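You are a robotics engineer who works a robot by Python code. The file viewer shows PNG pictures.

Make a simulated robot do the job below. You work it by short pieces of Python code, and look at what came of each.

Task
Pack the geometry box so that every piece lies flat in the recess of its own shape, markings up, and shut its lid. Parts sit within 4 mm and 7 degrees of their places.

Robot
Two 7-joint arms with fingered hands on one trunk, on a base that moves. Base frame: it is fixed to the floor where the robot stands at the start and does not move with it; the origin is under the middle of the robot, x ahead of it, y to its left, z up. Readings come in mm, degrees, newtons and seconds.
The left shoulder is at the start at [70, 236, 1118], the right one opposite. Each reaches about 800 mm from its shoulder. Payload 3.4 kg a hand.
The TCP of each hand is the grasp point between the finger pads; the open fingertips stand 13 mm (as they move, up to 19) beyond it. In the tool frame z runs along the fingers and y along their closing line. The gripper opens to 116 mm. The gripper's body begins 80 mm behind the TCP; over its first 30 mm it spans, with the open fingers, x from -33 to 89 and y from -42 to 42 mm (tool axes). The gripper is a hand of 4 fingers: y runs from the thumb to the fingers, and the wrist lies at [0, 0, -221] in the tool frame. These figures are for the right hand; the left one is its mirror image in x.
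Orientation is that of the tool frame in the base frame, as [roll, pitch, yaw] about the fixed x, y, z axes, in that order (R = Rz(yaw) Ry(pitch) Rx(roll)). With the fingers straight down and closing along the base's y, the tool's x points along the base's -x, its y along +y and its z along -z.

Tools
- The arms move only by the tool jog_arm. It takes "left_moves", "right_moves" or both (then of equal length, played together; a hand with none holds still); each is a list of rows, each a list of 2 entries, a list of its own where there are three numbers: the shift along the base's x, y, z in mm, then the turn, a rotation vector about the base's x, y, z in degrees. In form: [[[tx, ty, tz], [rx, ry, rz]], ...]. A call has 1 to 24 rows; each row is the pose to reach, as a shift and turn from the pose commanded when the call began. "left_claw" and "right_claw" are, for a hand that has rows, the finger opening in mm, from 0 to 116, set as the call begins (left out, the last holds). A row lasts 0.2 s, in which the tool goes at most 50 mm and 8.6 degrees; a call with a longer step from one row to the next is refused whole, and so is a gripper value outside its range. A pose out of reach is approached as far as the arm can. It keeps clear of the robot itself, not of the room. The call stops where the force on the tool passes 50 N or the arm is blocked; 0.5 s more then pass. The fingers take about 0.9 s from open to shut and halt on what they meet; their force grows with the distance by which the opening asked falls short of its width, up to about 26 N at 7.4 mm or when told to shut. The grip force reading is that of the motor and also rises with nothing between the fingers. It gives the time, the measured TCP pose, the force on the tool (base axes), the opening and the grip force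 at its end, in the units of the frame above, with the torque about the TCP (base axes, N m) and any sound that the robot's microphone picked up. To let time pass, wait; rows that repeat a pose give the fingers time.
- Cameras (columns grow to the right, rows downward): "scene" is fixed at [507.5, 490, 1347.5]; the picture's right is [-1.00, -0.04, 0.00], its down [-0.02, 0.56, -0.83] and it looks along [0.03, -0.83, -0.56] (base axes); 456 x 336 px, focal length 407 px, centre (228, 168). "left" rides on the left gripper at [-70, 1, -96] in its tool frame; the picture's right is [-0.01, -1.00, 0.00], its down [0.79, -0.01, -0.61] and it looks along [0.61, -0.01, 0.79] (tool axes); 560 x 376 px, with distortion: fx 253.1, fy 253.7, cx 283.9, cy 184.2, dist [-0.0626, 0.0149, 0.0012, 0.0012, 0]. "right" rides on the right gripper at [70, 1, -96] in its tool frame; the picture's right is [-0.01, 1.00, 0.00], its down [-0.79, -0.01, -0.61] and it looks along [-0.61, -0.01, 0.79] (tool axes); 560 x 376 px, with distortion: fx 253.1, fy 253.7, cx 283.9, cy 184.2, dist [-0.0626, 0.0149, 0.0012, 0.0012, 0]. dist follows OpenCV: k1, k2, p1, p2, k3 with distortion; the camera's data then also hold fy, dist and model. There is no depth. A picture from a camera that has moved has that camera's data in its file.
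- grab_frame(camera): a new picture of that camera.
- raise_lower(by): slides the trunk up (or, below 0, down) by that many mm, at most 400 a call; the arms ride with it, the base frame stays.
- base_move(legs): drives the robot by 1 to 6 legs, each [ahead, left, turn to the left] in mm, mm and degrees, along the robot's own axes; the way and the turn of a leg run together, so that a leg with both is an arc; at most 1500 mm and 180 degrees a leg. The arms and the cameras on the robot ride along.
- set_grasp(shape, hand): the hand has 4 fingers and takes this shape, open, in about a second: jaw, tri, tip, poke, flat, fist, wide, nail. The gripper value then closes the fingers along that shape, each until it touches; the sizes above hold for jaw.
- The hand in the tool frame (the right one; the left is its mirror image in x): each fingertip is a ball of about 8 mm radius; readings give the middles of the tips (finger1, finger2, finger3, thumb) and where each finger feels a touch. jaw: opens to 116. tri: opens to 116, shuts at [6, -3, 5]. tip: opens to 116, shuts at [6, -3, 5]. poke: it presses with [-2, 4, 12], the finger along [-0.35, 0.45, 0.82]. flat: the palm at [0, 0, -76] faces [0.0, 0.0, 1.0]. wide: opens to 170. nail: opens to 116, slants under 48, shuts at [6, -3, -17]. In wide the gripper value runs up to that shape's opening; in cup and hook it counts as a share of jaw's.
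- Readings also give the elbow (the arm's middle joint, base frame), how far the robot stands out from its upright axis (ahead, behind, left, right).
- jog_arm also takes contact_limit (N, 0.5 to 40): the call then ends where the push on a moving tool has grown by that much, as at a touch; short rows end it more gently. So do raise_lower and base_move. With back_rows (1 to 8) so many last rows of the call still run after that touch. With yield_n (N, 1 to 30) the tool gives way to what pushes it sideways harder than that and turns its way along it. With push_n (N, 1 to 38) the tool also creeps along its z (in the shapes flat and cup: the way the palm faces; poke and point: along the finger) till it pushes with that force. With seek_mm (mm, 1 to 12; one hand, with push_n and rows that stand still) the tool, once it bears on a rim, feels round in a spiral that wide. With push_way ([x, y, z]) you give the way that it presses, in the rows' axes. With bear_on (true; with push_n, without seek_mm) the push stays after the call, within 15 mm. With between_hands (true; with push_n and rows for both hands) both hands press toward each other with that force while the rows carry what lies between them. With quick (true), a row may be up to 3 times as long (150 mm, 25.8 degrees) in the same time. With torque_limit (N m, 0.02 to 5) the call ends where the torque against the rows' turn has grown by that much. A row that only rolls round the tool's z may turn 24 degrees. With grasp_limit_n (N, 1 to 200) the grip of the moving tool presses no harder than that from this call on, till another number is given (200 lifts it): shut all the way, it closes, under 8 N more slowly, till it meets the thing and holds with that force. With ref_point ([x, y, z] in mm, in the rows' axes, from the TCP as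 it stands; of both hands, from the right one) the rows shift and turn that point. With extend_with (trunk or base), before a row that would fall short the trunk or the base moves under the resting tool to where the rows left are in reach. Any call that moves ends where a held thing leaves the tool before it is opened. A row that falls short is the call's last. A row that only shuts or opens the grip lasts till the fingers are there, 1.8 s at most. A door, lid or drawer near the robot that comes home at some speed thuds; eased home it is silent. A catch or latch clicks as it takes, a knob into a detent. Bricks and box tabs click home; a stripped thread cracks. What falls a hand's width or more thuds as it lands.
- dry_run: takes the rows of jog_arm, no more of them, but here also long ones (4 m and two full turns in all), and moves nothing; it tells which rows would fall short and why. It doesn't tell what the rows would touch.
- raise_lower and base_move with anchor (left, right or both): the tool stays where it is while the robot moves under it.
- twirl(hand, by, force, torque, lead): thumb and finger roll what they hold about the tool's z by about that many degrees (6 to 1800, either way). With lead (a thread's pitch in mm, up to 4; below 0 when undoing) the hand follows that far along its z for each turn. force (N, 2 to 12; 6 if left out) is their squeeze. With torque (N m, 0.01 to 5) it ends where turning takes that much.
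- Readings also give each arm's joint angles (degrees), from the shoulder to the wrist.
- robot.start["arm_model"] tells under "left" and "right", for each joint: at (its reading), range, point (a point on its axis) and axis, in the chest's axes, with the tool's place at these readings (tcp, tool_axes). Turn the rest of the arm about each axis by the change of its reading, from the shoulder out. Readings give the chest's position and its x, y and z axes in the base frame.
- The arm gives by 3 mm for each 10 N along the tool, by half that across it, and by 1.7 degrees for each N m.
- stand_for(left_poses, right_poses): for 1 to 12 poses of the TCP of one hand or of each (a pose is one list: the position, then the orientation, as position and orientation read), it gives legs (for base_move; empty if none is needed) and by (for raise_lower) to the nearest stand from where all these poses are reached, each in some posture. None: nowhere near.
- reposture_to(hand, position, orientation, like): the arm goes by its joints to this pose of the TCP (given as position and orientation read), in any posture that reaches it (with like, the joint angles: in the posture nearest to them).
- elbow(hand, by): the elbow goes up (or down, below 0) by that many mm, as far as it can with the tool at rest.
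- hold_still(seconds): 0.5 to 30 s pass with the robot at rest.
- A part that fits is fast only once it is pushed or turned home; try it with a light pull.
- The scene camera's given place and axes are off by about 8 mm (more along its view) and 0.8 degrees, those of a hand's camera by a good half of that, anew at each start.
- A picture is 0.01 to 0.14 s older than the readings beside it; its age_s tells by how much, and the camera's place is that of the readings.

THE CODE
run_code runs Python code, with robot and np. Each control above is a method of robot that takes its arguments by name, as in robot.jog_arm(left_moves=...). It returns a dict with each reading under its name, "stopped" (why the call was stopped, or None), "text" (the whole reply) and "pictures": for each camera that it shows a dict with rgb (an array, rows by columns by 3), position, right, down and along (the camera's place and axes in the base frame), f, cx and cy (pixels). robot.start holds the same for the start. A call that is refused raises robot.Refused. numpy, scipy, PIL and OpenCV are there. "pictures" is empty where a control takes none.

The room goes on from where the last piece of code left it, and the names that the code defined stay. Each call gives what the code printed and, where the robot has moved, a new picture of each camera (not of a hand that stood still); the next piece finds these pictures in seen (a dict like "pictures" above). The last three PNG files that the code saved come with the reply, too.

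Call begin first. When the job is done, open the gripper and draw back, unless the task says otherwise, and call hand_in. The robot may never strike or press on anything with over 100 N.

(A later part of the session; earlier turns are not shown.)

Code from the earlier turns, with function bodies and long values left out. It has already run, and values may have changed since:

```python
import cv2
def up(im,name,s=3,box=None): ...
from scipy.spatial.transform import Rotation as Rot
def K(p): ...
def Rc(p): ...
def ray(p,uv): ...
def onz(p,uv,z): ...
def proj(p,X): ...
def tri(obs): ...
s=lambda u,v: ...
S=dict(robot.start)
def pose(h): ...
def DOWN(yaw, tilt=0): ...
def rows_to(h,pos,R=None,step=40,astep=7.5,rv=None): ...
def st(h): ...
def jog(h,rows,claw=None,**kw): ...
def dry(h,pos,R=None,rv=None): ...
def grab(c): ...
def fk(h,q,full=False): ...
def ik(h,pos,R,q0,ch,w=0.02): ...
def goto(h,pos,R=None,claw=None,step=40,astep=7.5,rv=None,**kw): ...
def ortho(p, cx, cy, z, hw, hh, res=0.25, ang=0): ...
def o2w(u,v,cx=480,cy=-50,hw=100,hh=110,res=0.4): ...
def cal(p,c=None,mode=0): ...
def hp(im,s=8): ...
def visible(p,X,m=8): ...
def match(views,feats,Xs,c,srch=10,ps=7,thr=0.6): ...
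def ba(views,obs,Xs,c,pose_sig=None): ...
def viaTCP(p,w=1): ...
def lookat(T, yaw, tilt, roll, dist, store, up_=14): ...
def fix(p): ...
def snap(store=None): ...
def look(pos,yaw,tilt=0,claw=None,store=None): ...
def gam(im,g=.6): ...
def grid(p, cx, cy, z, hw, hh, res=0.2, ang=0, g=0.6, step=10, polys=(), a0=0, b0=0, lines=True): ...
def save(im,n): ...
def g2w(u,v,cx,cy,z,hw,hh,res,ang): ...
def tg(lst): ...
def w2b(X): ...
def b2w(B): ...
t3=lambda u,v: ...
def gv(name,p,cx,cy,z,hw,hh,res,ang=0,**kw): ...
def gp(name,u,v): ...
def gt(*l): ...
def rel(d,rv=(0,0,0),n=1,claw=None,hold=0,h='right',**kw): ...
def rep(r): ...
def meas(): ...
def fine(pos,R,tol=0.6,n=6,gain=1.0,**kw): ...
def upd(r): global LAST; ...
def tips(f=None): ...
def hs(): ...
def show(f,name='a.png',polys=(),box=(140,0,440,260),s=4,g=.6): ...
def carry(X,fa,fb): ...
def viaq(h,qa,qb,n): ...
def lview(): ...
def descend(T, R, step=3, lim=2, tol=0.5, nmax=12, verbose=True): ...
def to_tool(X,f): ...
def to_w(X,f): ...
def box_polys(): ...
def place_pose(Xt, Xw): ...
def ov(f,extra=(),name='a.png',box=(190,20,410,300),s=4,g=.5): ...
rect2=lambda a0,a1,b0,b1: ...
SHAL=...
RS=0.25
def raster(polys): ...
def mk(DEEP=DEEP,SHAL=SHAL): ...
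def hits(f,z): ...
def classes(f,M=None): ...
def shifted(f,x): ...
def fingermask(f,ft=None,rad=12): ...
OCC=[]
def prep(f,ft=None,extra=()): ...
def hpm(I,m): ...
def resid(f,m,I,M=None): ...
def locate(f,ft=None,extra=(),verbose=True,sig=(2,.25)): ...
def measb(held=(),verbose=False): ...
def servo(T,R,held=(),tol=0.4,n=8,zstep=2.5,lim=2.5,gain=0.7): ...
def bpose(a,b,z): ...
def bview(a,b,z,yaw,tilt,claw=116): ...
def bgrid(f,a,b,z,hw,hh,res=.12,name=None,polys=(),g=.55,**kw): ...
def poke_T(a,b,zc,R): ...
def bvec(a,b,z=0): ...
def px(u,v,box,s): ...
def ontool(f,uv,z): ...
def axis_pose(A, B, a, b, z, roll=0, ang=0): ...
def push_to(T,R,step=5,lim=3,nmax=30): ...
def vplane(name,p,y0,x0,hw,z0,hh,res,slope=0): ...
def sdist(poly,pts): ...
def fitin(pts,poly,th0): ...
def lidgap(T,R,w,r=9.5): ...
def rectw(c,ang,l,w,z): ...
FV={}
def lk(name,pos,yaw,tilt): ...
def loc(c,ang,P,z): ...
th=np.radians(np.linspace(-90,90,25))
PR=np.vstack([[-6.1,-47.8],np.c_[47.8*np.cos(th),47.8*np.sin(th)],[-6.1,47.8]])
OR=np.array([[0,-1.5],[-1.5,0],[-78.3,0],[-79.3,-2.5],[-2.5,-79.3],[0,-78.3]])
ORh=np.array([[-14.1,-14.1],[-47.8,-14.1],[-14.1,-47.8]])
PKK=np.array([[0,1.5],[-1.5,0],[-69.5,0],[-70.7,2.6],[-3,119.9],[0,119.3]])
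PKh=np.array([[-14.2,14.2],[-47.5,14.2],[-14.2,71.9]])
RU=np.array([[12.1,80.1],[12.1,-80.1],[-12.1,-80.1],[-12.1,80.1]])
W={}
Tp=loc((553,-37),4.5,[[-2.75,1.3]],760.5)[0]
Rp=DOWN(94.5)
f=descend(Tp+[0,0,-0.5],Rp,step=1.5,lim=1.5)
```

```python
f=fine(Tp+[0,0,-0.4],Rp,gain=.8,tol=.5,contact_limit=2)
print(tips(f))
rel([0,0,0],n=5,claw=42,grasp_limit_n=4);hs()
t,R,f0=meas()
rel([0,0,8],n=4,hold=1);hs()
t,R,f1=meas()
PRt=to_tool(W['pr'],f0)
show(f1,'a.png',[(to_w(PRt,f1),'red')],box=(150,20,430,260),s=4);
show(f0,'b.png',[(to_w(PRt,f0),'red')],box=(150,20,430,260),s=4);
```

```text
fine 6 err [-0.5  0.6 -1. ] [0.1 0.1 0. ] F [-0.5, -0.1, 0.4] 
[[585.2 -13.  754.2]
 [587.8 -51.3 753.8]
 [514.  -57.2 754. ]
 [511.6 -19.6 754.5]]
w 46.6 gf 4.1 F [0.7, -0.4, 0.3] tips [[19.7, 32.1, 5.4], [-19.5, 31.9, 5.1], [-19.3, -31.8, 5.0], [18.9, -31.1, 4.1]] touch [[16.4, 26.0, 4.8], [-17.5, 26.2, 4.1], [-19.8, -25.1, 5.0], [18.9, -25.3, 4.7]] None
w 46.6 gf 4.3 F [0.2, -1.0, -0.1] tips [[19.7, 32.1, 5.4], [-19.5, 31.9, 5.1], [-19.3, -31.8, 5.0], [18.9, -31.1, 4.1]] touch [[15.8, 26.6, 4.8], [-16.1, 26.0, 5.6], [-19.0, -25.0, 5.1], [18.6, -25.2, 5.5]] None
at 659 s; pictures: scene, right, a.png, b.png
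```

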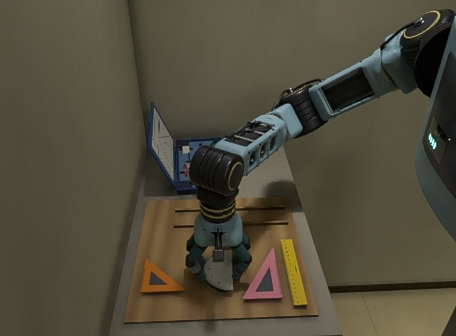

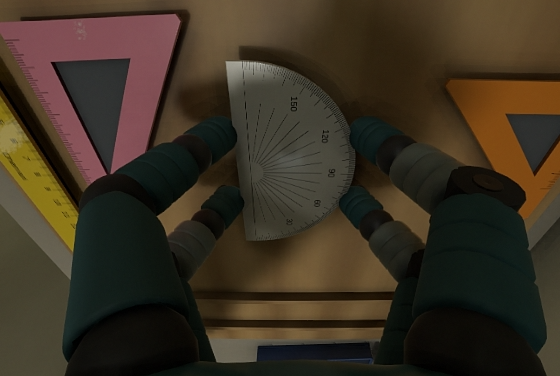

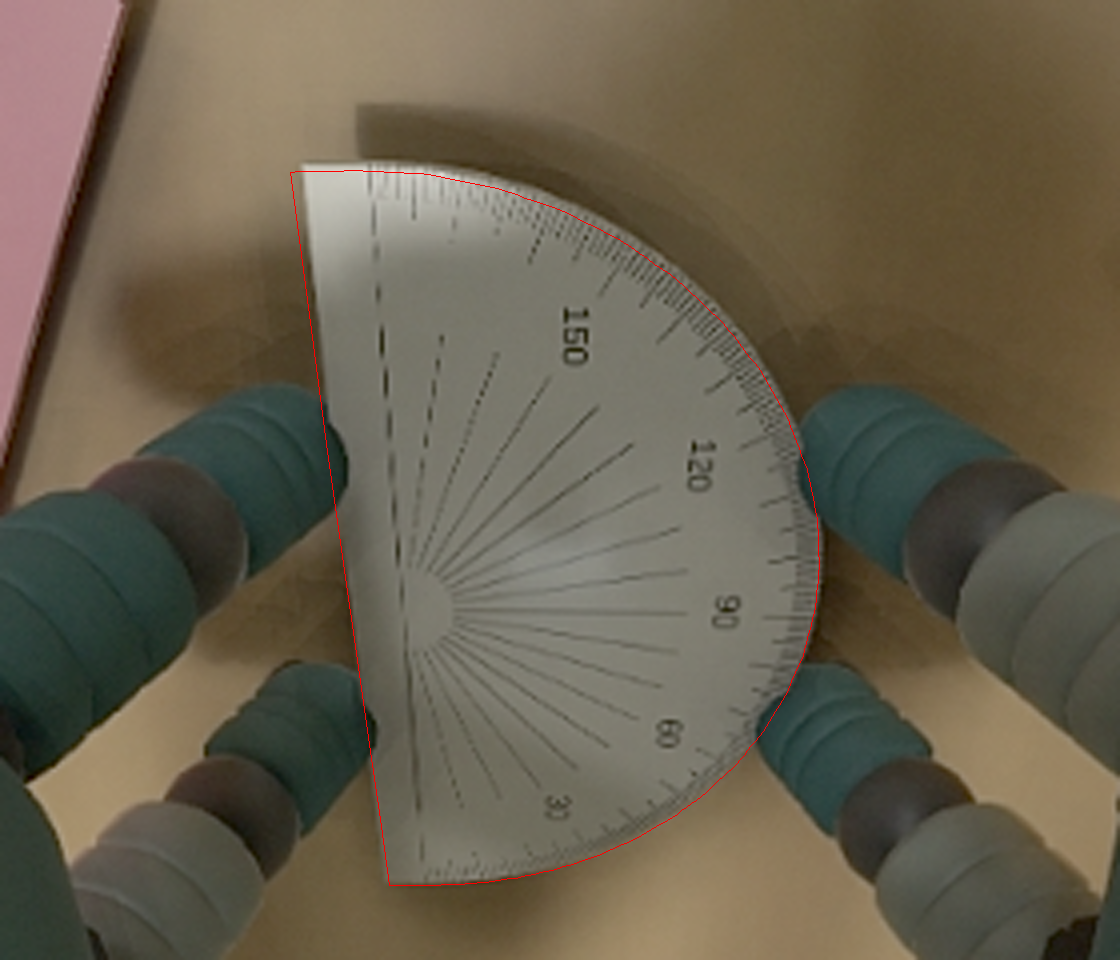

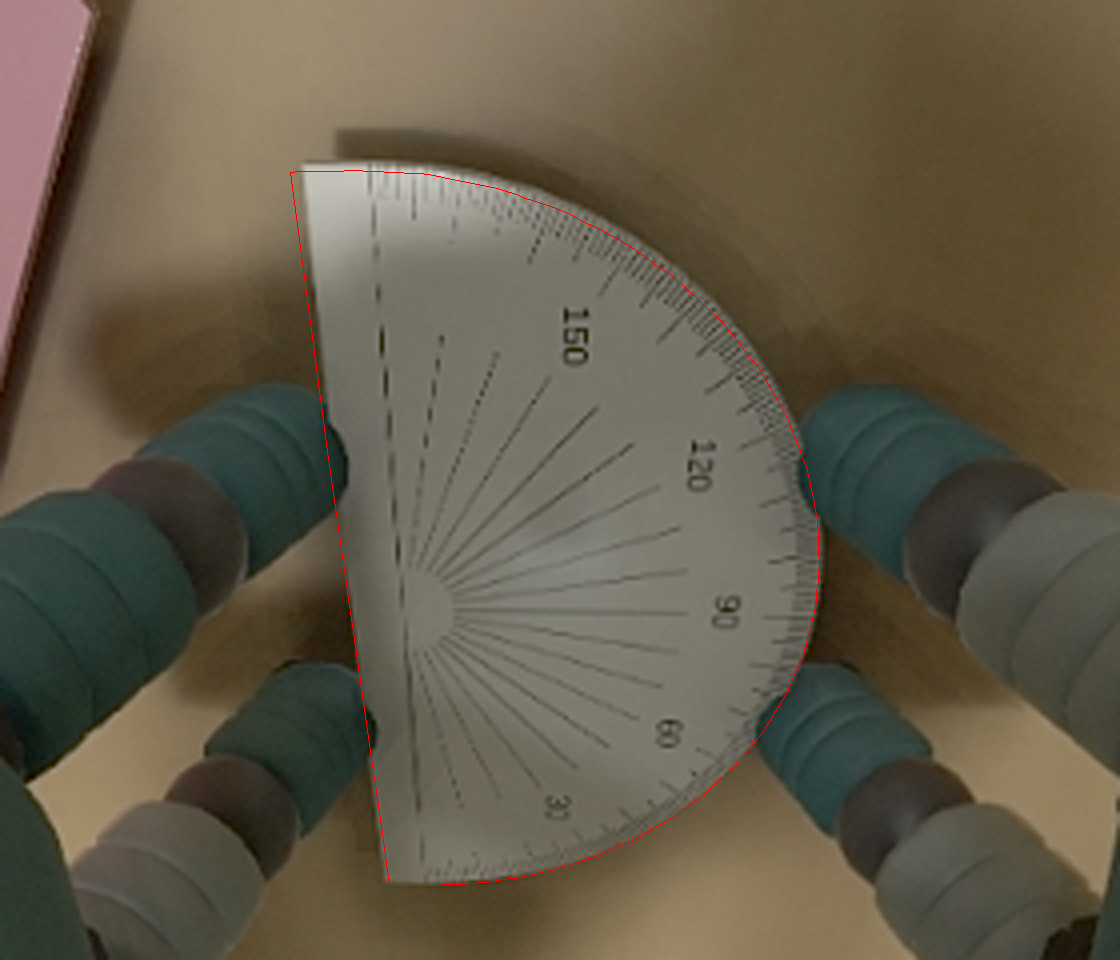

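```python
from scipy.optimize import least_squares
from scipy.ndimage import map_coordinates,gaussian_filter
def esamp(P,step=2.5,hole=False,margin=2):
    # P Nx3 planar polygon -> samples and outward normals
    P=np.array(P);n=np.cross(P-P.mean(0),np.roll(P,-1,0)-P.mean(0)).sum(0);n/=np.linalg.norm(n)
    X=[];N=[]
    for A,B in zip(P,np.roll(P,-1,0)):
        L=np.linalg.norm(B-A);e=(B-A)/L;o=np.cross(e,n)*(-1 if hole else 1)
        if L<4: continue
        ss=[L/2] if L<8 else np.arange(margin,L-margin+.01,step)
        for s_ in ss: X.append(A+e*s_);N.append(o)
    return np.array(X),np.array(N),n*np.sign(n[2])
def efit(fs,polys,dof=3,thick=2.0,rng_=2.5,avoid=(),it=4,verbose=True):
    # polys: world polygons [outer, hole..]; returns corrected polygons
    polys=[np.array(p,float) for p in polys]
    for k in range(it):
        c=polys[0].mean(0);obs=[]
        for f in fs:
            I=np.log(f['rgb'].astype(float)+8);I=gaussian_filter(I,(.6,.6,0))
            for j,P in enumerate(polys):
                X,N,n=esamp(P,hole=j>0)
                vis=((f['position']-X)*N).sum(1)>0
                X=X-np.outer(vis,n)*thick
                r=rng_ if k<2 else min(rng_,1.4)
                ss=np.linspace(-r,r,41)
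                for x,nn in zip(X,N):
                    if any(np.linalg.norm(x-a_)<12 for a_ in avoid):continue
                    uv=proj(f,x+np.outer(ss,nn))
                    if uv.min()<2 or uv[:,0].max()>557 or uv[:,1].max()>373:continue
                    pr=np.stack([map_coordinates(I[...,ch],[uv[:,1],uv[:,0]],order=1) for ch in range(3)],1)
                    pr=np.c_[pr.mean(1)*.6,(pr-pr.mean(1,keepdims=True))*2]
                    g=np.linalg.norm(pr[4:]-pr[:-4],axis=1);i=g.argmax()
                    if i in(0,len(g)-1):continue
                    w=np.clip(g-.7*g[i],0,None);s0=(w*ss[2:-2]).sum()/w.sum()
                    d=proj(f,np.array([x,x+np.cross(n,nn)]));d=d[1]-d[0];d/=np.linalg.norm(d)
                    obs.append((f,x,proj(f,(x+s0*nn)[None])[0],np.array([-d[1],d[0]]),min(1,g[i]/.1)))
        ex=np.cross([0,1,0],n);ex/=np.linalg.norm(ex);B=np.array([ex,np.cross(n,ex),n])
        def tr(p,X):
            p=np.r_[p,np.zeros(6-len(p))]
            return c+Rot.from_rotvec(np.array([p[4],p[5],p[2]])@B,degrees=True).apply(X-c)+np.array([p[0],p[1],p[3]])@B
        grp=[[o for o in obs if o[0] is f] for f in fs];grp=[(g_[0][0],)+tuple(np.array([o[i] for o in g_]) for i in(1,2,3,4)) for g_ in grp if g_]
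        def res(p): return np.concatenate([((proj(f,tr(p,X))-U)*D).sum(1)*w for f,X,U,D,w in grp])
        s=least_squares(res,np.zeros(dof),loss='cauchy',f_scale=.4)
        polys=[tr(s.x,P) for P in polys]
        if verbose:print('  efit',np.round(s.x,2).tolist(),len(obs),'med',round(float(np.median(np.abs(s.fun))),2))
    return polys
rel([0,0,40],n=4,hold=1);hs()
t,R,f1=meas()
P=efit([f1],[to_w(PRt,f1)],avoid=tips(f1));PRt=to_tool(P[0],f1)
show(f1,'a.png',[(P[0],'red')],box=(190,40,400,260),s=5);print(PRt[[0,13,-1]])
```

```text
w 46.6 gf 4.2 F [0.5, 1.0, 0.6] tips [[19.7, 32.1, 5.4], [-19.5, 31.9, 5.1], [-19.3, -31.8, 5.0], [18.9, -31.1, 4.1]] touch [[16.2, 25.9, 5.0], [-16.3, 26.4, 5.2], [-19.0, -24.3, 4.9], [18.7, -25.6, 5.2]] None
  efit [0.16, 0.26, -1.09] 41 med 0.3
  efit [0.0, 0.06, -0.02] 41 med 0.3
  efit [0.03, -0.11, -0.01] 41 med 0.29
  efit [-0.01, -0.01, 0.01] 40 med 0.3
[[-47.5 -25.5   3.3]
 [ -0.8  29.3   3.4]
 [ 48.1 -23.7   3.5]]
at 661 s; pictures: scene, right, left, a.png
```

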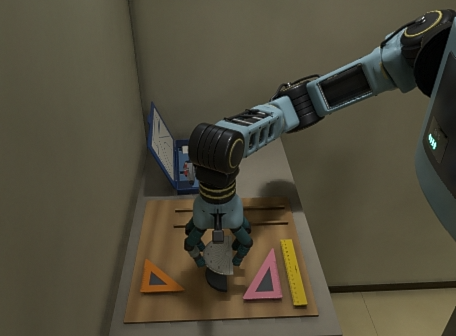

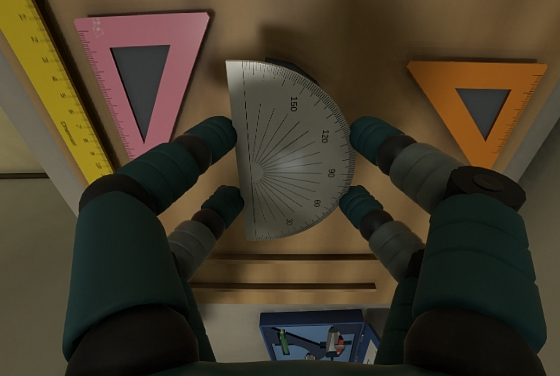

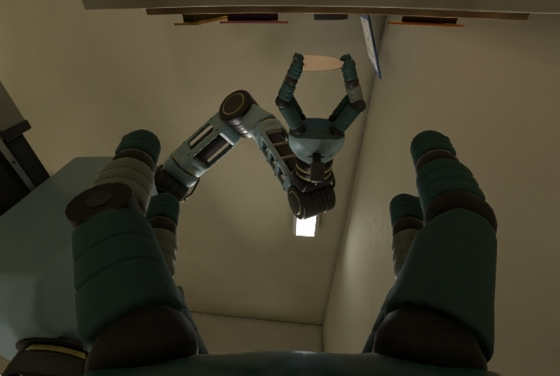

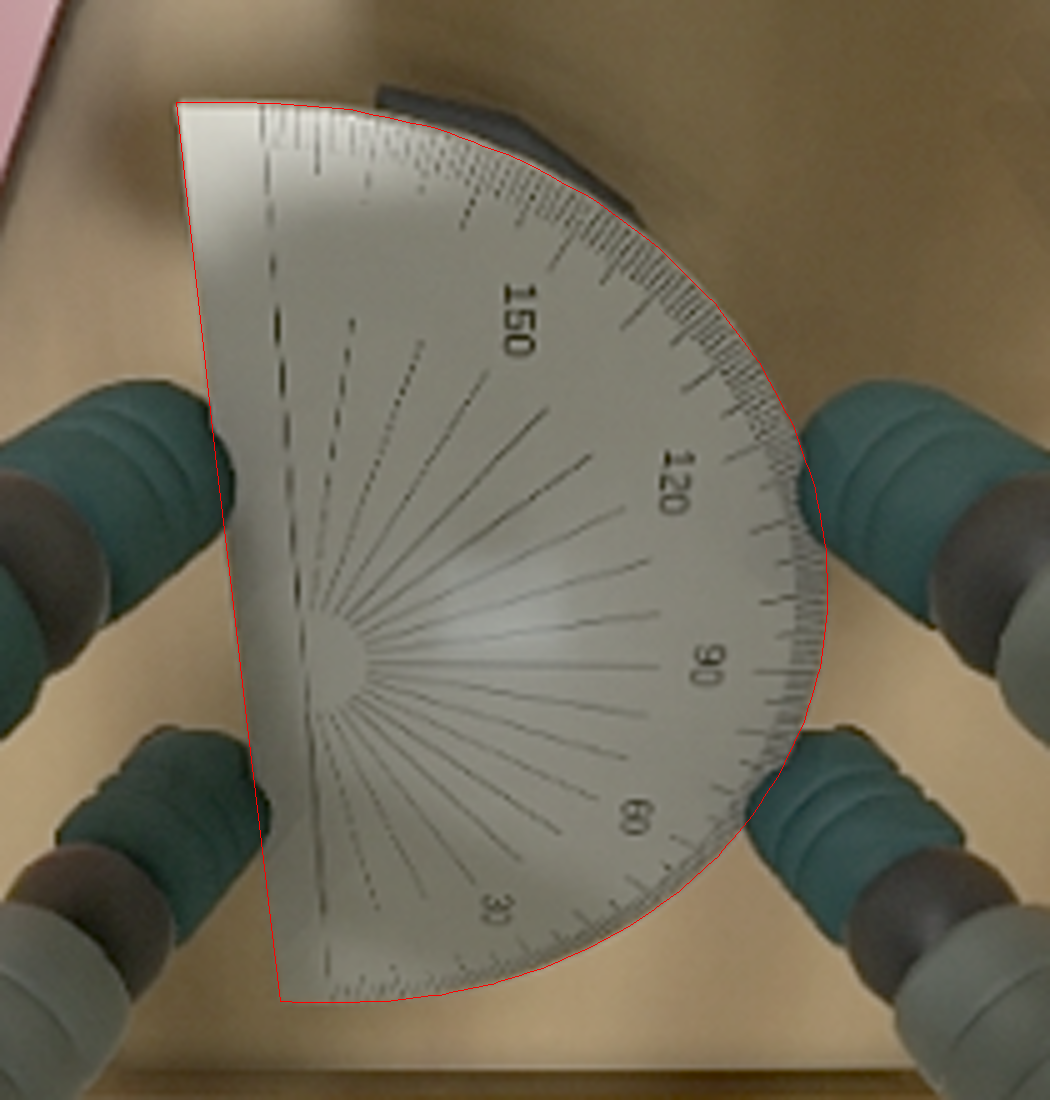

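```python
def bloc(P,c,z,ang=0): return b2w(loc(c,ang,P,z))
TG={}
TG['pr']=bloc(PR,(-48.85,6.9),754.3)
SH={k:b2w(np.c_[v,np.full(len(v),755.5)]) for k,v in SHAL.items()};print(list(SH))
Tq,Rq=place_pose(PRt,TG['pr']+[0,0,13]);print(w2b(Tq),lidgap(Tq,Rq,58),w2b(Tq+Rq.apply(np.array(S['right_fingertips']))))
goto('right',Tq+[0,0,45],Rq,step=25,astep=4)
hs()
f=measb([PRt]);print(f['T']-Tq)
P=efit([f],[to_w(PRt,f)],avoid=tips(f))
show(f,'a.png',[(P[0],'red')]+[(v,'cyan') for v in SH.values()],box=(170,0,430,260),s=4);
```

```text
['ruler', 'orange', 'pink', 'prot']
[-30.3   7.1 770.7] 56.03389407869366 [[  1.4  27.4 765.3]
 [  1.9 -11.8 765.5]
 [-61.8 -12.8 765.7]
 [-61.8  25.4 766.6]]
w 46.7 gf 4.0 F [0.5, -0.4, -0.5] tips [[19.7, 32.1, 5.4], [-19.5, 31.9, 5.1], [-19.3, -31.8, 5.0], [18.9, -31.1, 4.1]] touch [[17.3, 26.4, 5.8], [-15.5, 25.5, 5.8], [-19.7, -25.7, 5.9], [19.0, -25.4, 5.8]] None
Traceback (most recent call last):
  File "code46", line 3, in measb
    t,R,f=meas();return locate(f,S['right_fingertips'],[to_w(h_,f) for h_ in held],verbose)
                        ~~~~~~^^^^^^^^^^^^^^^^^^^^^^^^^^^^^^^^^^^^^^^^^^^^^^^^^^^^^^^^^^^^^
  File "code45", line 63, in locate
    m=prep(f,ft,extra);I=hpm(np.log(f['rgb'].astype(np.float32).mean(2)+10),m)
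  File "code45", line 50, in prep
    C,B=classes(f)
        ~~~~~~~^^^
  File "code45", line 27, in classes
    s1=lk(ms,B1);s2=np.minimum(s1,lk(ms,B2));d2=np.minimum(s2,lk(md,B2));d3=np.minimum(d2,lk(md,B3))
TypeError: lk() missing 2 required positional arguments: 'yaw' and 'tilt'
at 665 s; pictures: scene, right, left
```

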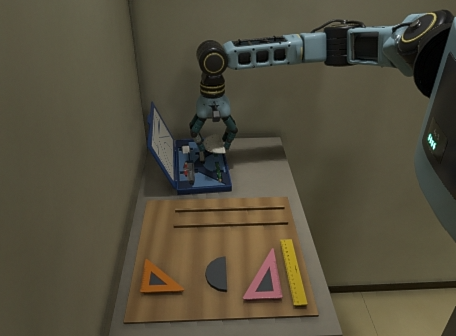

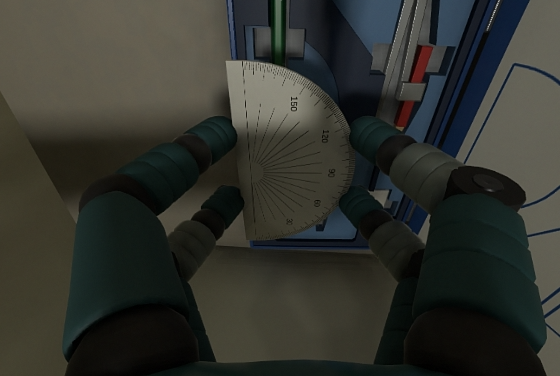

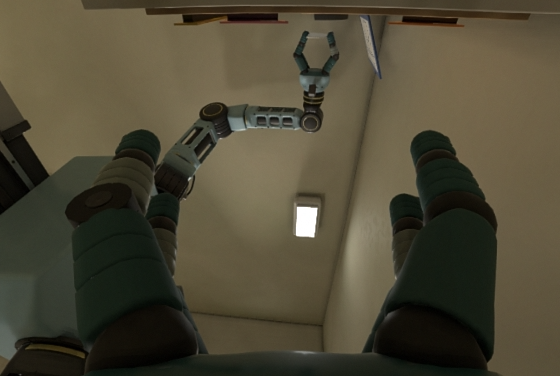

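```python
lookat=lk
def lk(M,B): return cv2.remap(M,((B[...,1]+140)/RS-.5).astype(np.float32),((B[...,0]+80)/RS-.5).astype(np.float32),cv2.INTER_LINEAR)
f=measb([PRt],True);print(f['T']-Tq)
P=efit([f],[to_w(PRt,f)],avoid=tips(f))
show(f,'a.png',[(P[0],'red')]+[(v,'cyan') for v in SH.values()],box=(170,0,430,260),s=4);
```

```text
locate [-0.9  0.9  0.4  0.   0.   0.1] rms 0.142 n 15334
[ 0.2 -4.5 44.8]
  efit [0.04, 0.01, 0.08] 41 med 0.14
  efit [-0.0, -0.0, -0.0] 41 med 0.14
  efit [-0.0, 0.01, 0.02] 40 med 0.16
  efit [-0.0, 0.0, -0.0] 40 med 0.16
at 665 s; pictures: a.png
```

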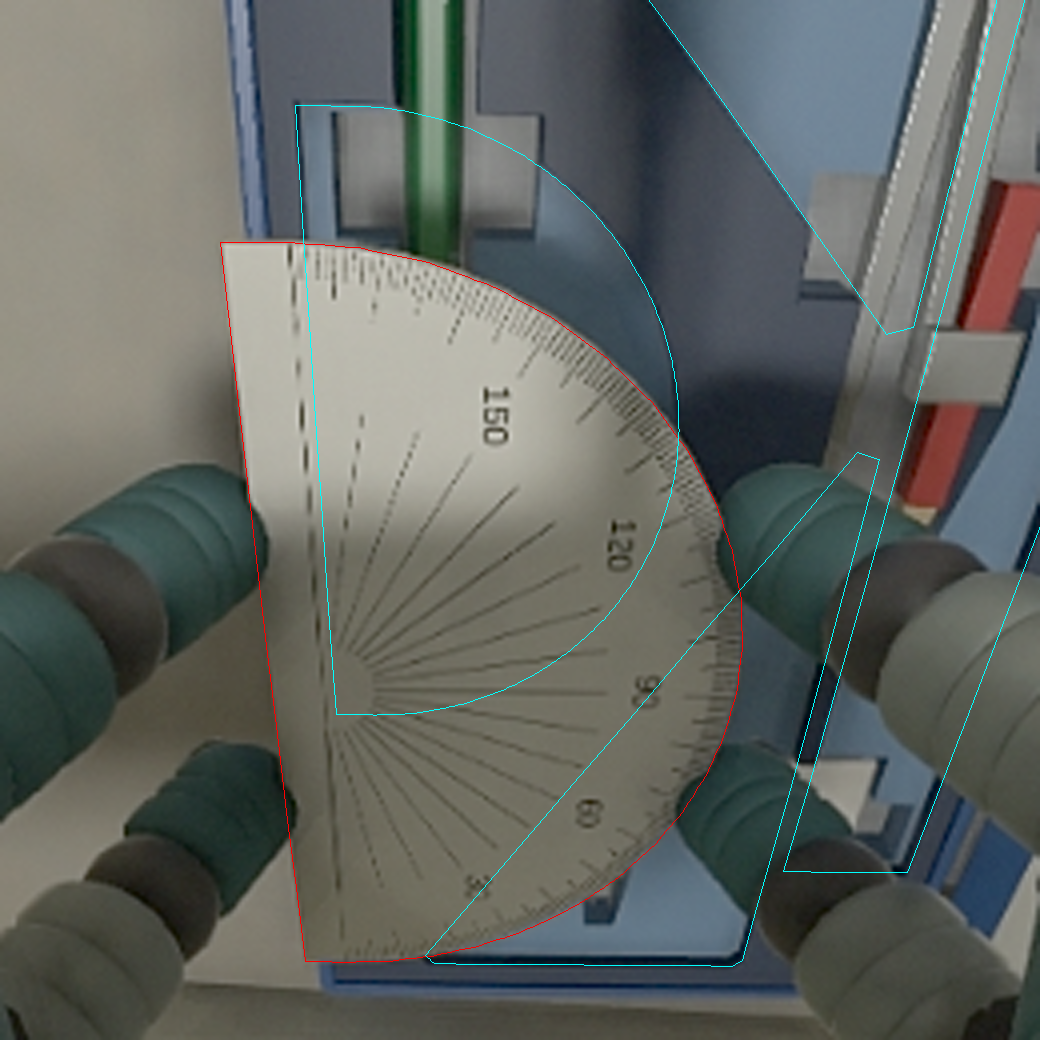

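```python
rel(Tq+[0,0,12]-f['T'],n=4,hold=1)
f=servo(Tq+[0,0,8],Rq,[PRt],n=3)
f=servo(Tq,Rq,[PRt],zstep=3,lim=1.5)
hs()
P=efit([f],[to_w(PRt,f)],avoid=tips(f),verbose=False)
print(w2b(P[0][[0,13,-1]]),w2b(TG['pr'][[0,13,-1]]),w2b(tips(f)))
show(f,'a.png',[(P[0],'red')]+[(v,'cyan') for v in SH.values()],box=(170,0,430,260),s=4);
```

```text
err [-0.3  2.   2.7] [ 0.  -0.1 -0.4]
  err [-1.1  1.   0.8] [-0.1 -0.2  0.1]
  err [ 0.1 -0.5  0.2] [-0.2  0.3  0. ]
  err [0.3 0.6 0.4] [-0.3  0.2 -0.1]
  err [0.3 0.6 8.4] [-0.3  0.2 -0.1]
  err [-0.7  1.3  6.1] [ 0.5 -0.   0.1]
  err [-0.1  0.1  2.7] [ 0.1 -0.   0.2]
  err [ 0.4 -0.3  1.5] [ 0.  -0.1  0.1]
  err [-0.1  0.3 -0.5] [-0.  -0.1  0.2]
w 46.5 gf 3.7 F [0.0, 1.0, 0.2] tips [[19.7, 32.1, 5.4], [-19.5, 31.9, 5.1], [-19.3, -31.8, 5.0], [18.9, -31.1, 4.1]] touch [[16.2, 25.8, 5.3], [-15.4, 26.1, 5.3], [-18.7, -25.0, 5.1], [19.1, -25.0, 4.4]] None
[[-55.  -40.7 766.7]
 [ -1.2   7.2 766.8]
 [-55.2  54.9 766.7]] [[-54.9 -40.9 754.3]
 [ -1.1   6.9 754.3]
 [-54.9  54.7 754.3]] [[  1.2  27.9 764.8]
 [  1.9 -11.3 765.1]
 [-61.8 -12.5 765.1]
 [-61.9  25.7 766. ]]
at 672 s; pictures: scene, right, a.png
```

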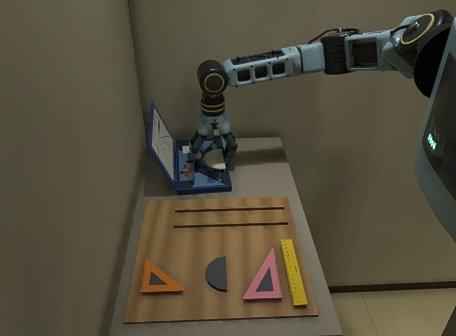

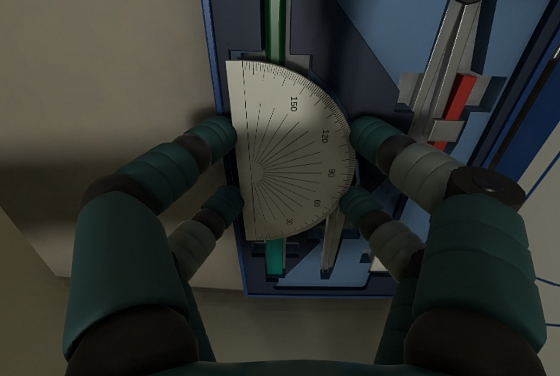

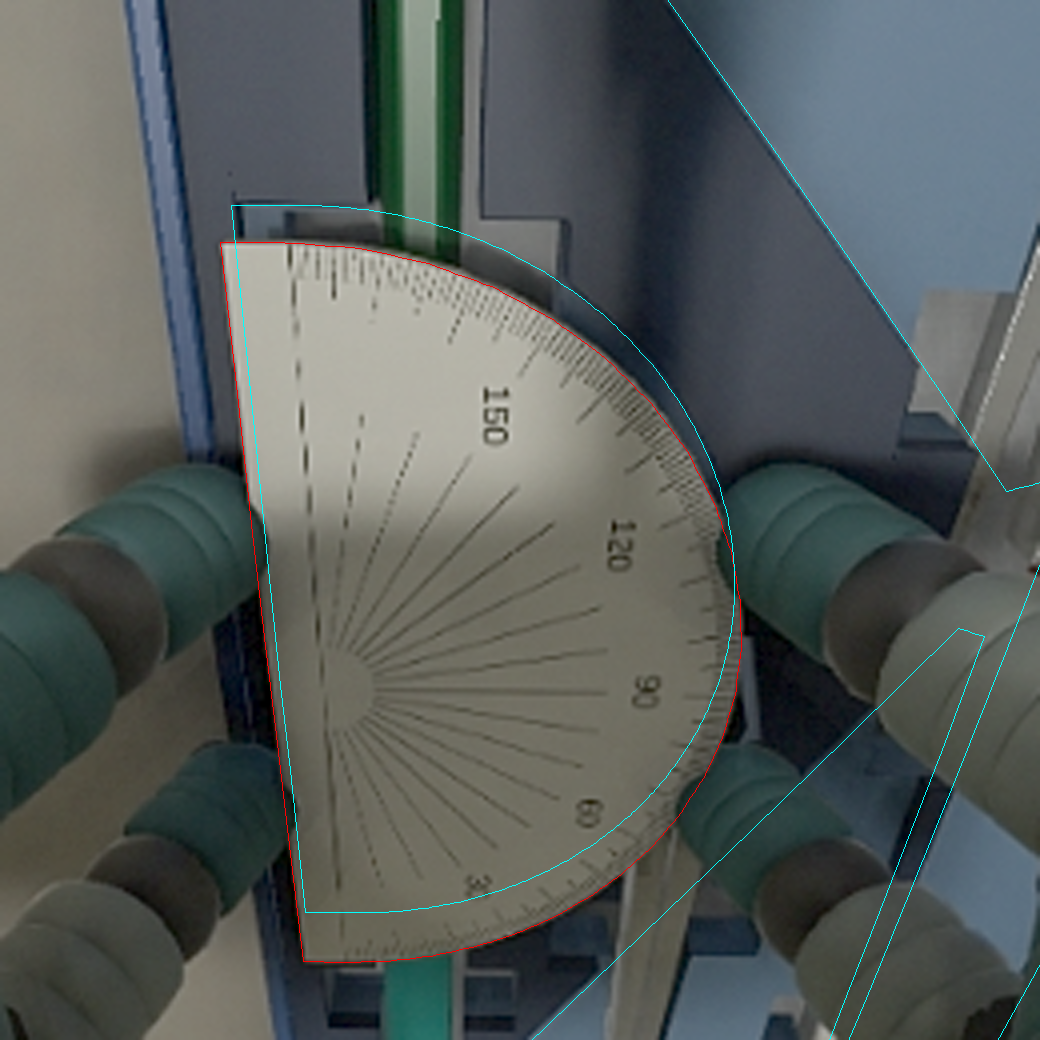

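```python
rel([0,0,0],n=3,claw=72);hs()
fa=measb([to_tool(TG['pr'],f)])
rel([0,0,30],n=3,hold=1)
fb=measb([to_tool(TG['pr'],meas()[2])])
show(fa,'a.png',[(TG['pr'],'red')]+[(v,'cyan') for v in SH.values()],box=(170,0,430,260),s=4);
save(bgrid(fb,-28,7,754.3,60,40,res=.1,polys=[(TG['pr'],'red')]),'b.png')
```

```text
w 72.7 gf 0.0 F [-0.9, -0.1, 0.2] tips [[19.0, 44.8, 5.4], [-19.2, 44.0, 5.5], [-18.7, -43.9, 4.9], [19.5, -43.9, 5.1]] touch None None
at 675 s; pictures: scene, right, a.png, b.png
```

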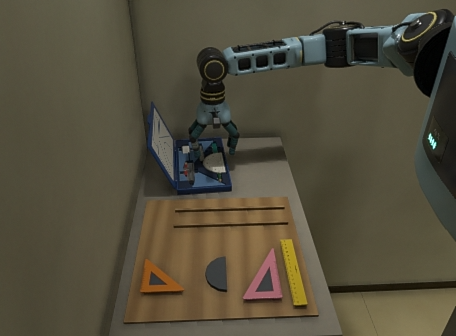

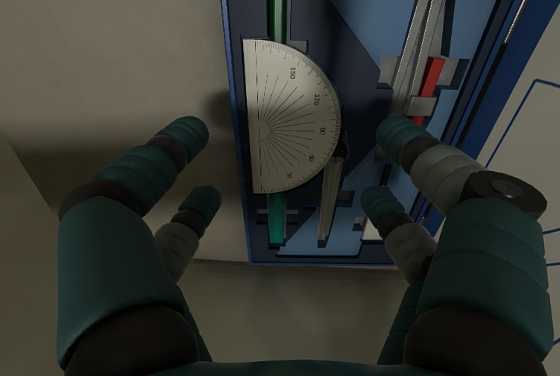

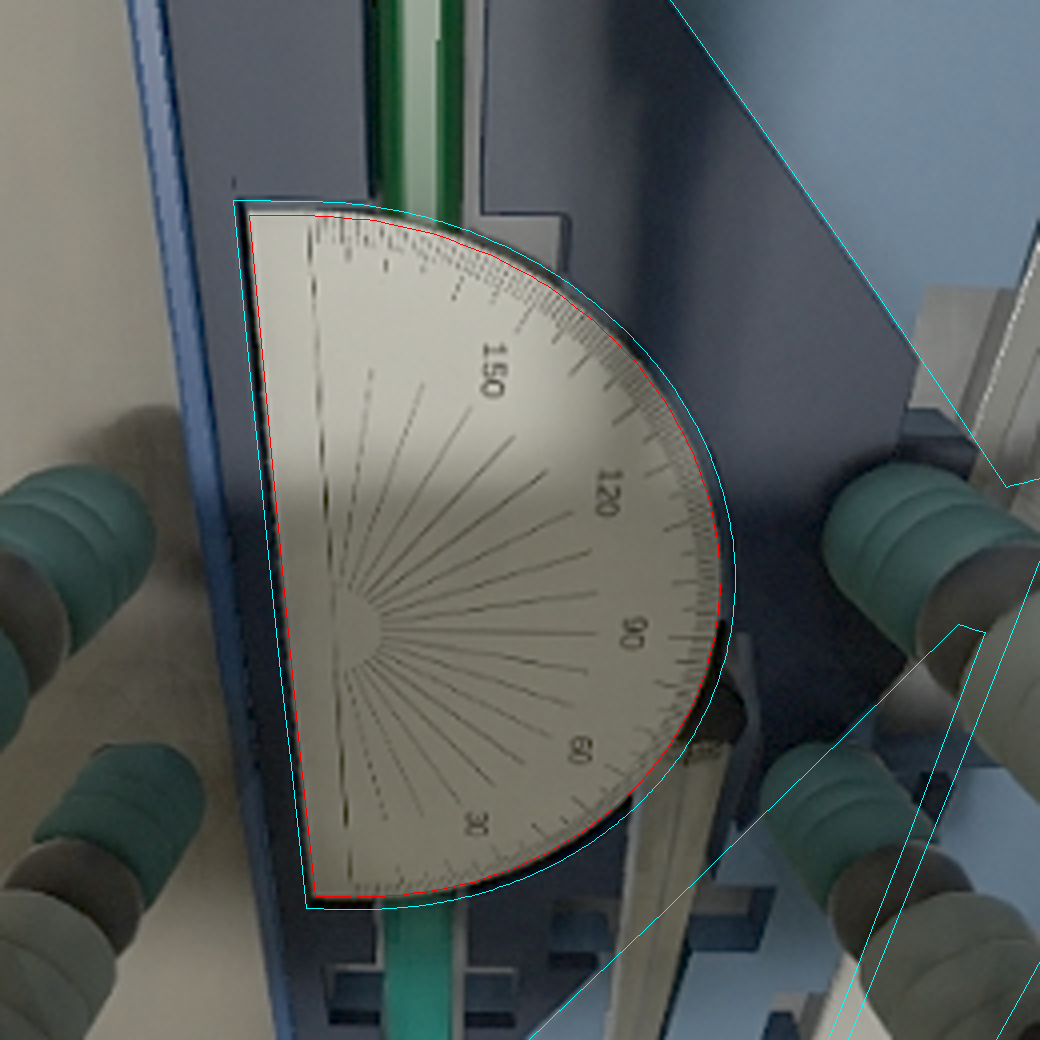

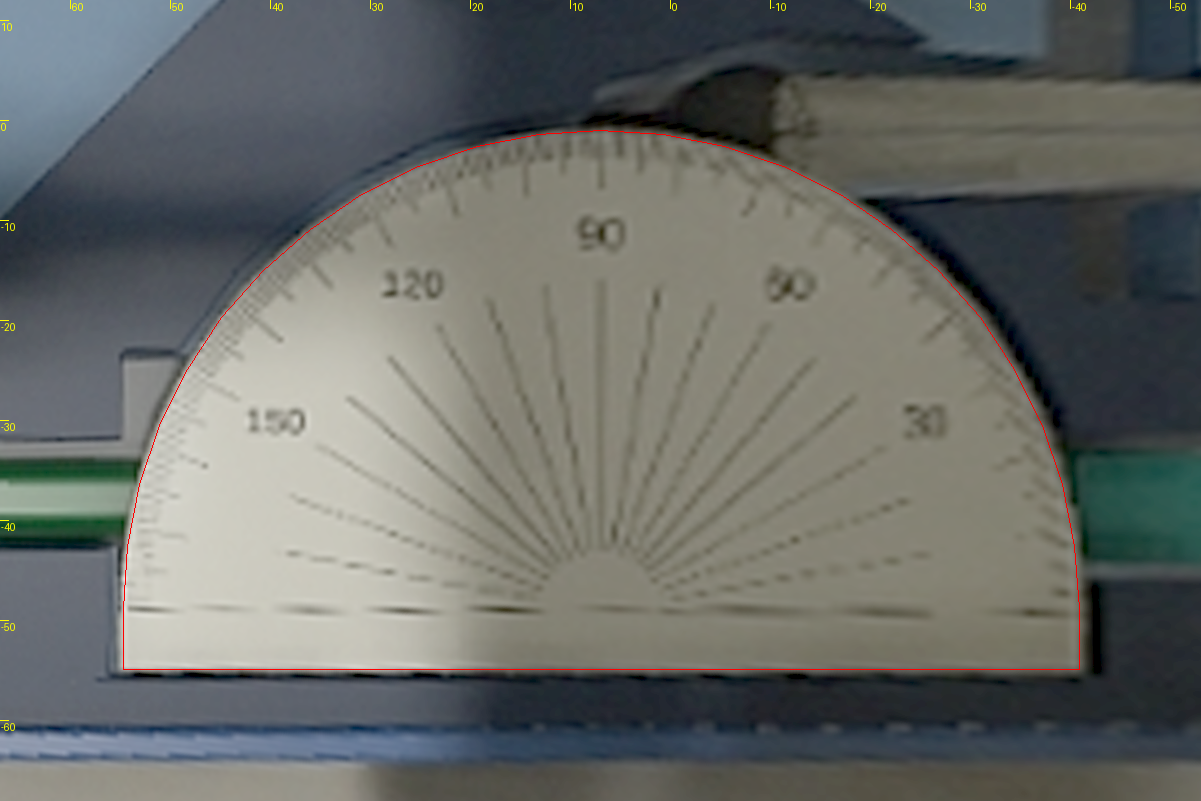

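```python
OCC.append(TG['pr'])
cO=loc((668,-20),4.5,[[23.6,34.4]],755.9)[0]
To=cO-37*np.array([np.cos(np.radians(49.5)),np.sin(np.radians(49.5)),0]);To[2]=759.8;Ro=DOWN(139.5)
goto('right',np.array([620,-250,830]),DOWN(115),claw=54)
goto('right',To+[0,0,50],Ro)
goto('right',To+[0,0,16],Ro,step=15)
f=fine(To+[0,0,14],Ro,gain=.8)
hs();print(S['right_joint angles'])
P=efit([f],[W['or'],W['orh']],avoid=tips(f))
show(f,'a.png',[(v,'cyan') for v in W.values()]+[(p,'red') for p in P],box=(150,20,430,260),s=4);
```

```text
SHORT 6.475337829024855 [51.6, 48.2, -52.5, 92.5, 65.5, -97.4, 9.4]
SHORT 6.76403090279962 [63.5, 10.2, -65.0, 65.6, 58.1, -95.5, -1.6]
fine 4 err [ 0.4 -0.1 -0.2] [ 0.3 -0.1  0.3] F [0.6, 1.0, -0.9] 
w 54.5 gf 0.2 F [0.6, 1.0, -0.9] tips [[19.4, 34.7, 4.3], [-18.8, 35.1, 4.6], [-18.6, -34.9, 5.9], [18.5, -35.0, 5.0]] touch None None
[61.0, 8.0, -66.3, 60.3, 56.0, -90.4, -3.7]
  efit [0.67, -0.72, 0.16] 143 med 0.54
  efit [0.02, -0.08, -0.03] 144 med 0.43
  efit [0.02, -0.01, -0.02] 144 med 0.39
  efit [-0.0, 0.0, 0.0] 144 med 0.4
at 683 s; pictures: scene, right, left, a.png
```

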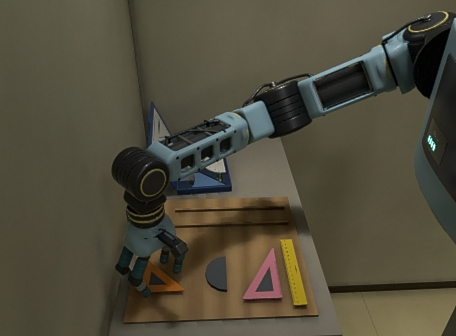

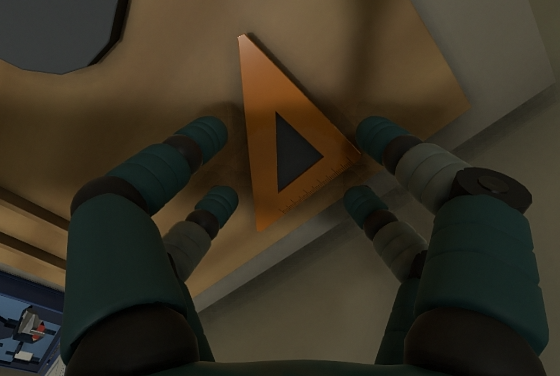

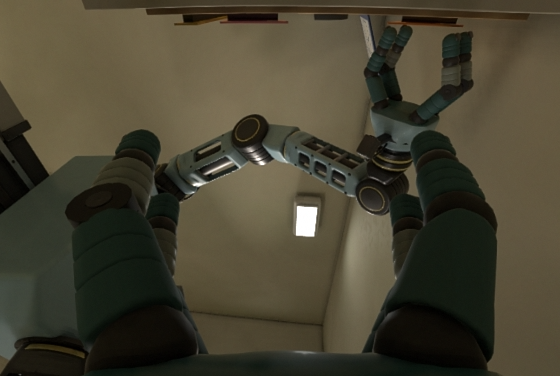

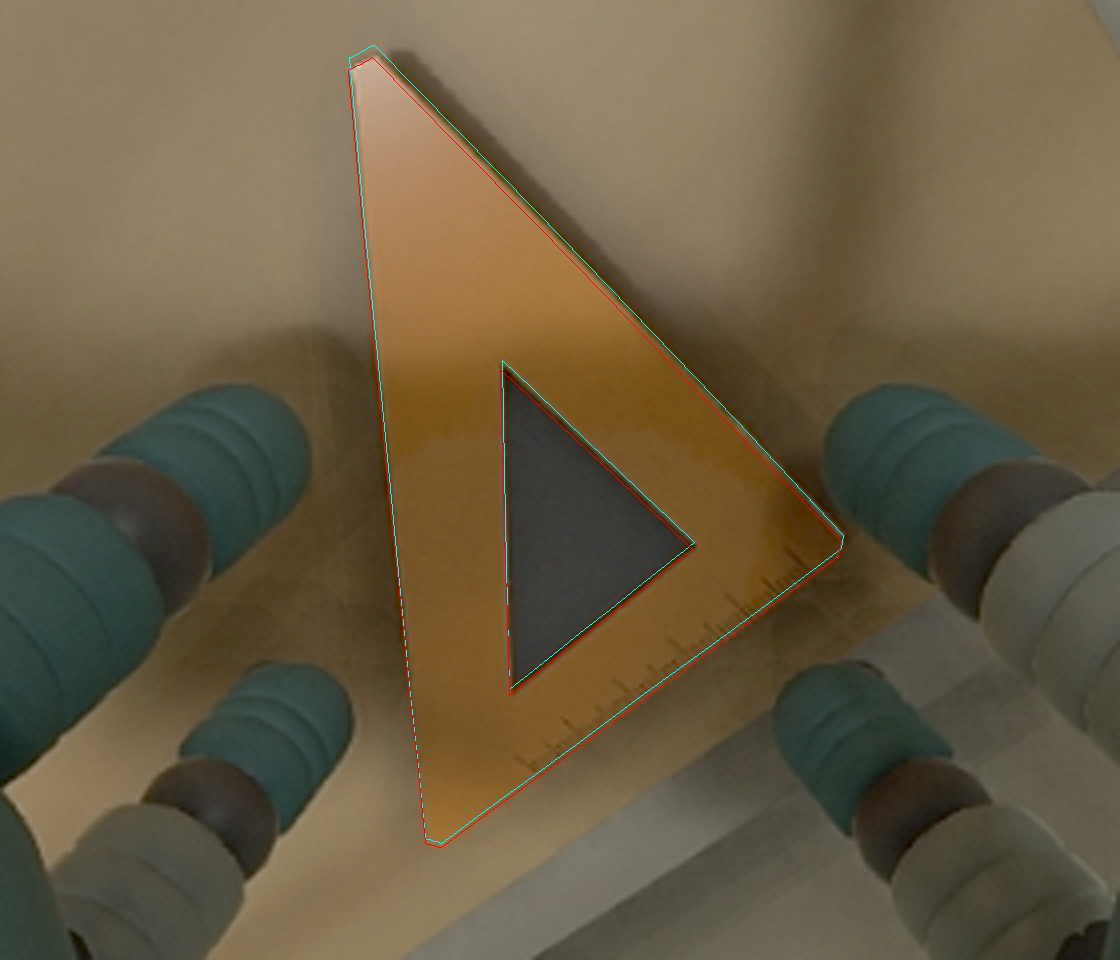

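```python
fo1=f
To=To+np.r_[(P[0].mean(0)-W['or'].mean(0))[:2],0];W['or'],W['orh']=P
f=descend(To+[0,0,3],Ro,step=4)
f=descend(To,Ro,step=1.5,lim=1.5)
hs();print(tips(f),S['right_joint angles'])
P=efit([f],[W['or'],W['orh']],avoid=tips(f),dof=4,it=3)
print(to_tool(P[0],f))
show(f,'a.png',[(W['or'],'cyan')]+[(p,'red') for p in P],box=(150,20,430,260),s=4);
```

```text
descend 5 err [ 0.7  0.2 -0.9] None [0.2, 0.5, 0.8] None
descend 1 err [-0.6 -1.3 -0. ] None [0.4, 0.0, -0.3] [None, [-22.8, 38.1, 14.5], None, None]
w 54.5 gf 0.1 F [0.4, 0.0, -0.3] tips [[19.4, 34.7, 4.3], [-18.8, 35.1, 4.6], [-18.6, -34.9, 5.9], [18.5, -35.0, 5.0]] touch [None, [-22.8, 38.1, 14.5], None, None] None
[[672.8  24.9 755.6]
 [702.    0.3 755. ]
 [656.2 -52.7 753.7]
 [628.  -28.6 755. ]] [60.7, 7.6, -68.1, 57.9, 56.9, -88.0, -4.0]
  efit [-0.3, -0.1, -0.01, 0.57] 137 med 0.6
  efit [0.0, 0.02, 0.01, 0.01] 138 med 0.59
  efit [-0.04, 0.06, -0.01, 0.15] 135 med 0.55
[[ -0.3  37.1   3.1]
 [  1.9  37.1   3.1]
 [ 55.9 -17.5   3.7]
 [ 54.8 -19.9   3.7]
 [-53.8 -19.4   2.7]
 [-54.8 -16.9   2.7]]
at 688 s; pictures: scene, right, left, a.png
```

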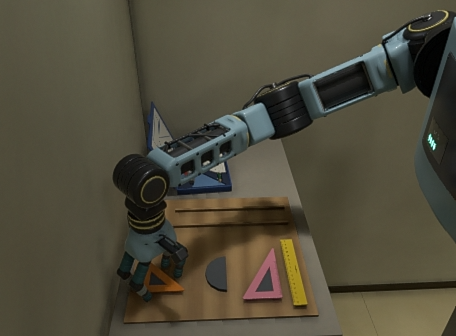

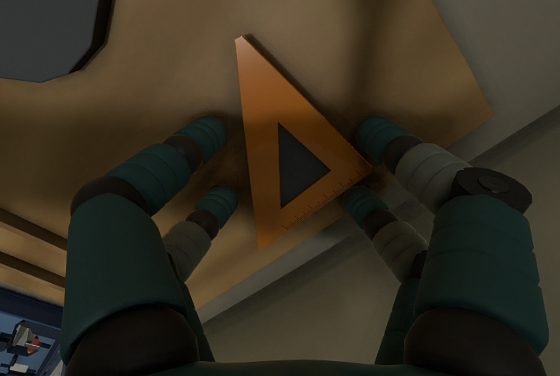

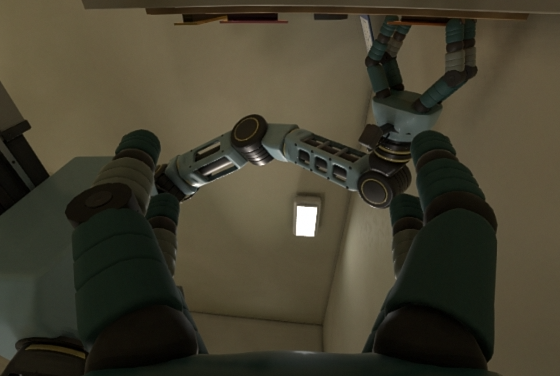

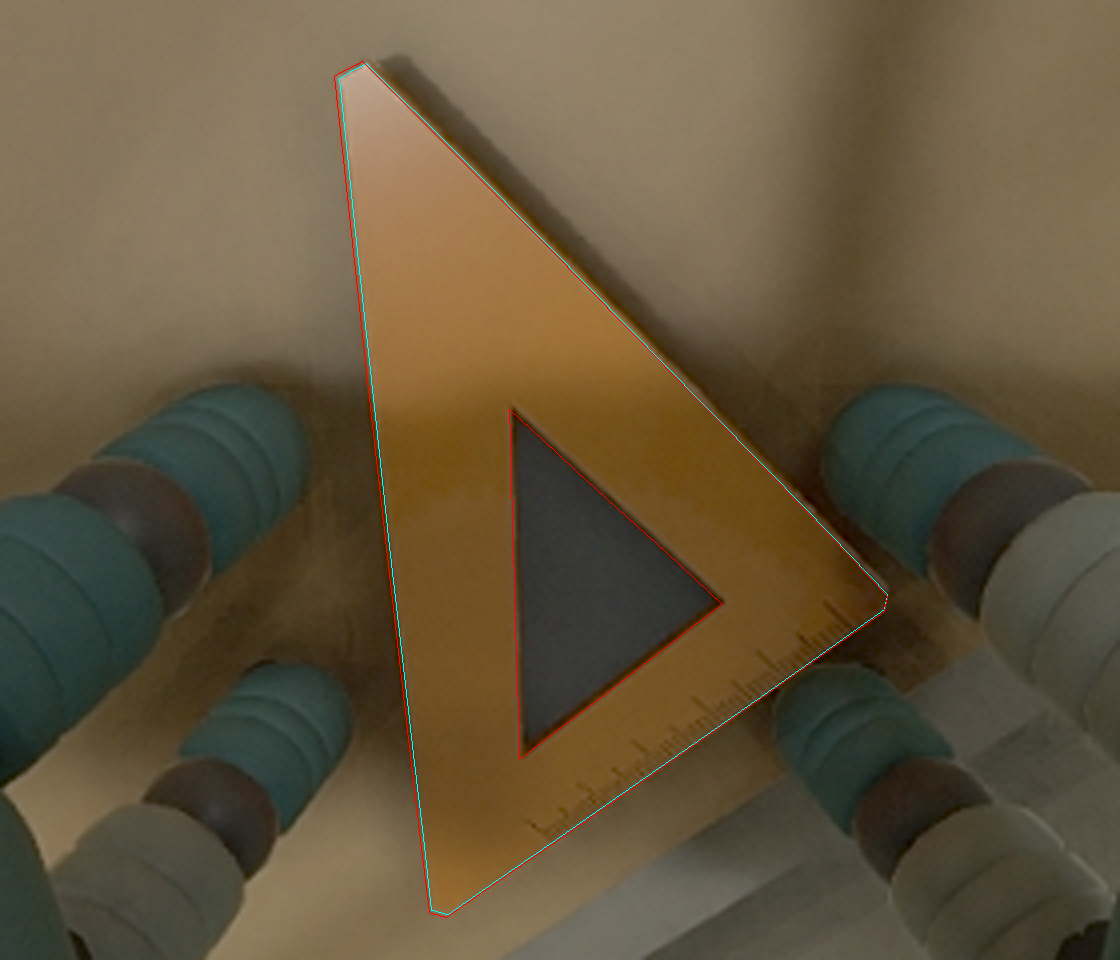

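```python
rel(To+[0,0,0.5]-f['T'],(Ro*f['R'].inv()).as_rotvec(degrees=True),n=2,hold=1,contact_limit=2)
t,R,f=meas();print(t-To,(R*Ro.inv()).as_rotvec(degrees=True),tips(f));hs()
rel([0,0,0],n=5,claw=33,grasp_limit_n=4);hs()
t,R,f0=meas()
P=efit([f0],[W['or'],W['orh']],avoid=tips(f0),verbose=False);ORt=[to_tool(p,f0) for p in P]
rel([0,0,8],n=4,hold=1);hs()
t,R,f1=meas()
P=efit([f1],[to_w(p,f1) for p in ORt],avoid=tips(f1));print(ORt[0])
show(f1,'a.png',[(to_w(p,f1),'red') for p in ORt],box=(150,20,430,260),s=4);
```

```text
[ 1.5 -0.3  0.5] [ 0.2 -0.1 -0.2] [[674.9  25.9 756.2]
 [704.1   1.3 755.8]
 [658.4 -51.6 754.3]
 [630.2 -27.5 755.2]]
w 54.5 gf 0.0 F [1.3, -0.1, 0.1] tips [[19.4, 34.7, 4.3], [-18.8, 35.1, 4.6], [-18.6, -34.9, 5.9], [18.5, -35.0, 5.0]] touch None None
w 39.6 gf 4.5 F [-0.4, 0.8, -0.5] tips [[19.1, 26.7, 4.0], [-18.8, 27.3, 4.3], [-19.0, -27.1, 3.9], [18.6, -27.6, 3.6]] touch [[13.9, 22.7, 4.1], [-12.9, 22.8, 4.3], [-19.0, -21.0, 4.3], [19.4, -20.3, 4.0]] None
w 39.6 gf 3.9 F [-0.1, -0.5, -0.9] tips [[19.1, 26.7, 4.0], [-18.8, 27.3, 4.3], [-19.0, -27.1, 3.9], [18.6, -27.6, 3.6]] touch [[14.5, 23.5, 3.2], [-14.7, 23.7, 4.6], [-19.4, -21.0, 3.8], [19.0, -21.2, 3.2]] None
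  efit [-0.37, 0.2, 0.37] 111 med 0.39
  efit [-0.01, -0.03, -0.04] 112 med 0.32
  efit [0.01, 0.01, 0.0] 110 med 0.35
  efit [-0.0, -0.0, -0.0] 111 med 0.35
[[ -2.1  36.1   4.5]
 [  0.   36.1   4.5]
 [ 55.1 -17.4   4.4]
 [ 54.1 -19.9   4.4]
 [-54.5 -21.5   4.3]
 [-55.6 -19.    4.3]]
at 692 s; pictures: scene, right, left, a.png
```

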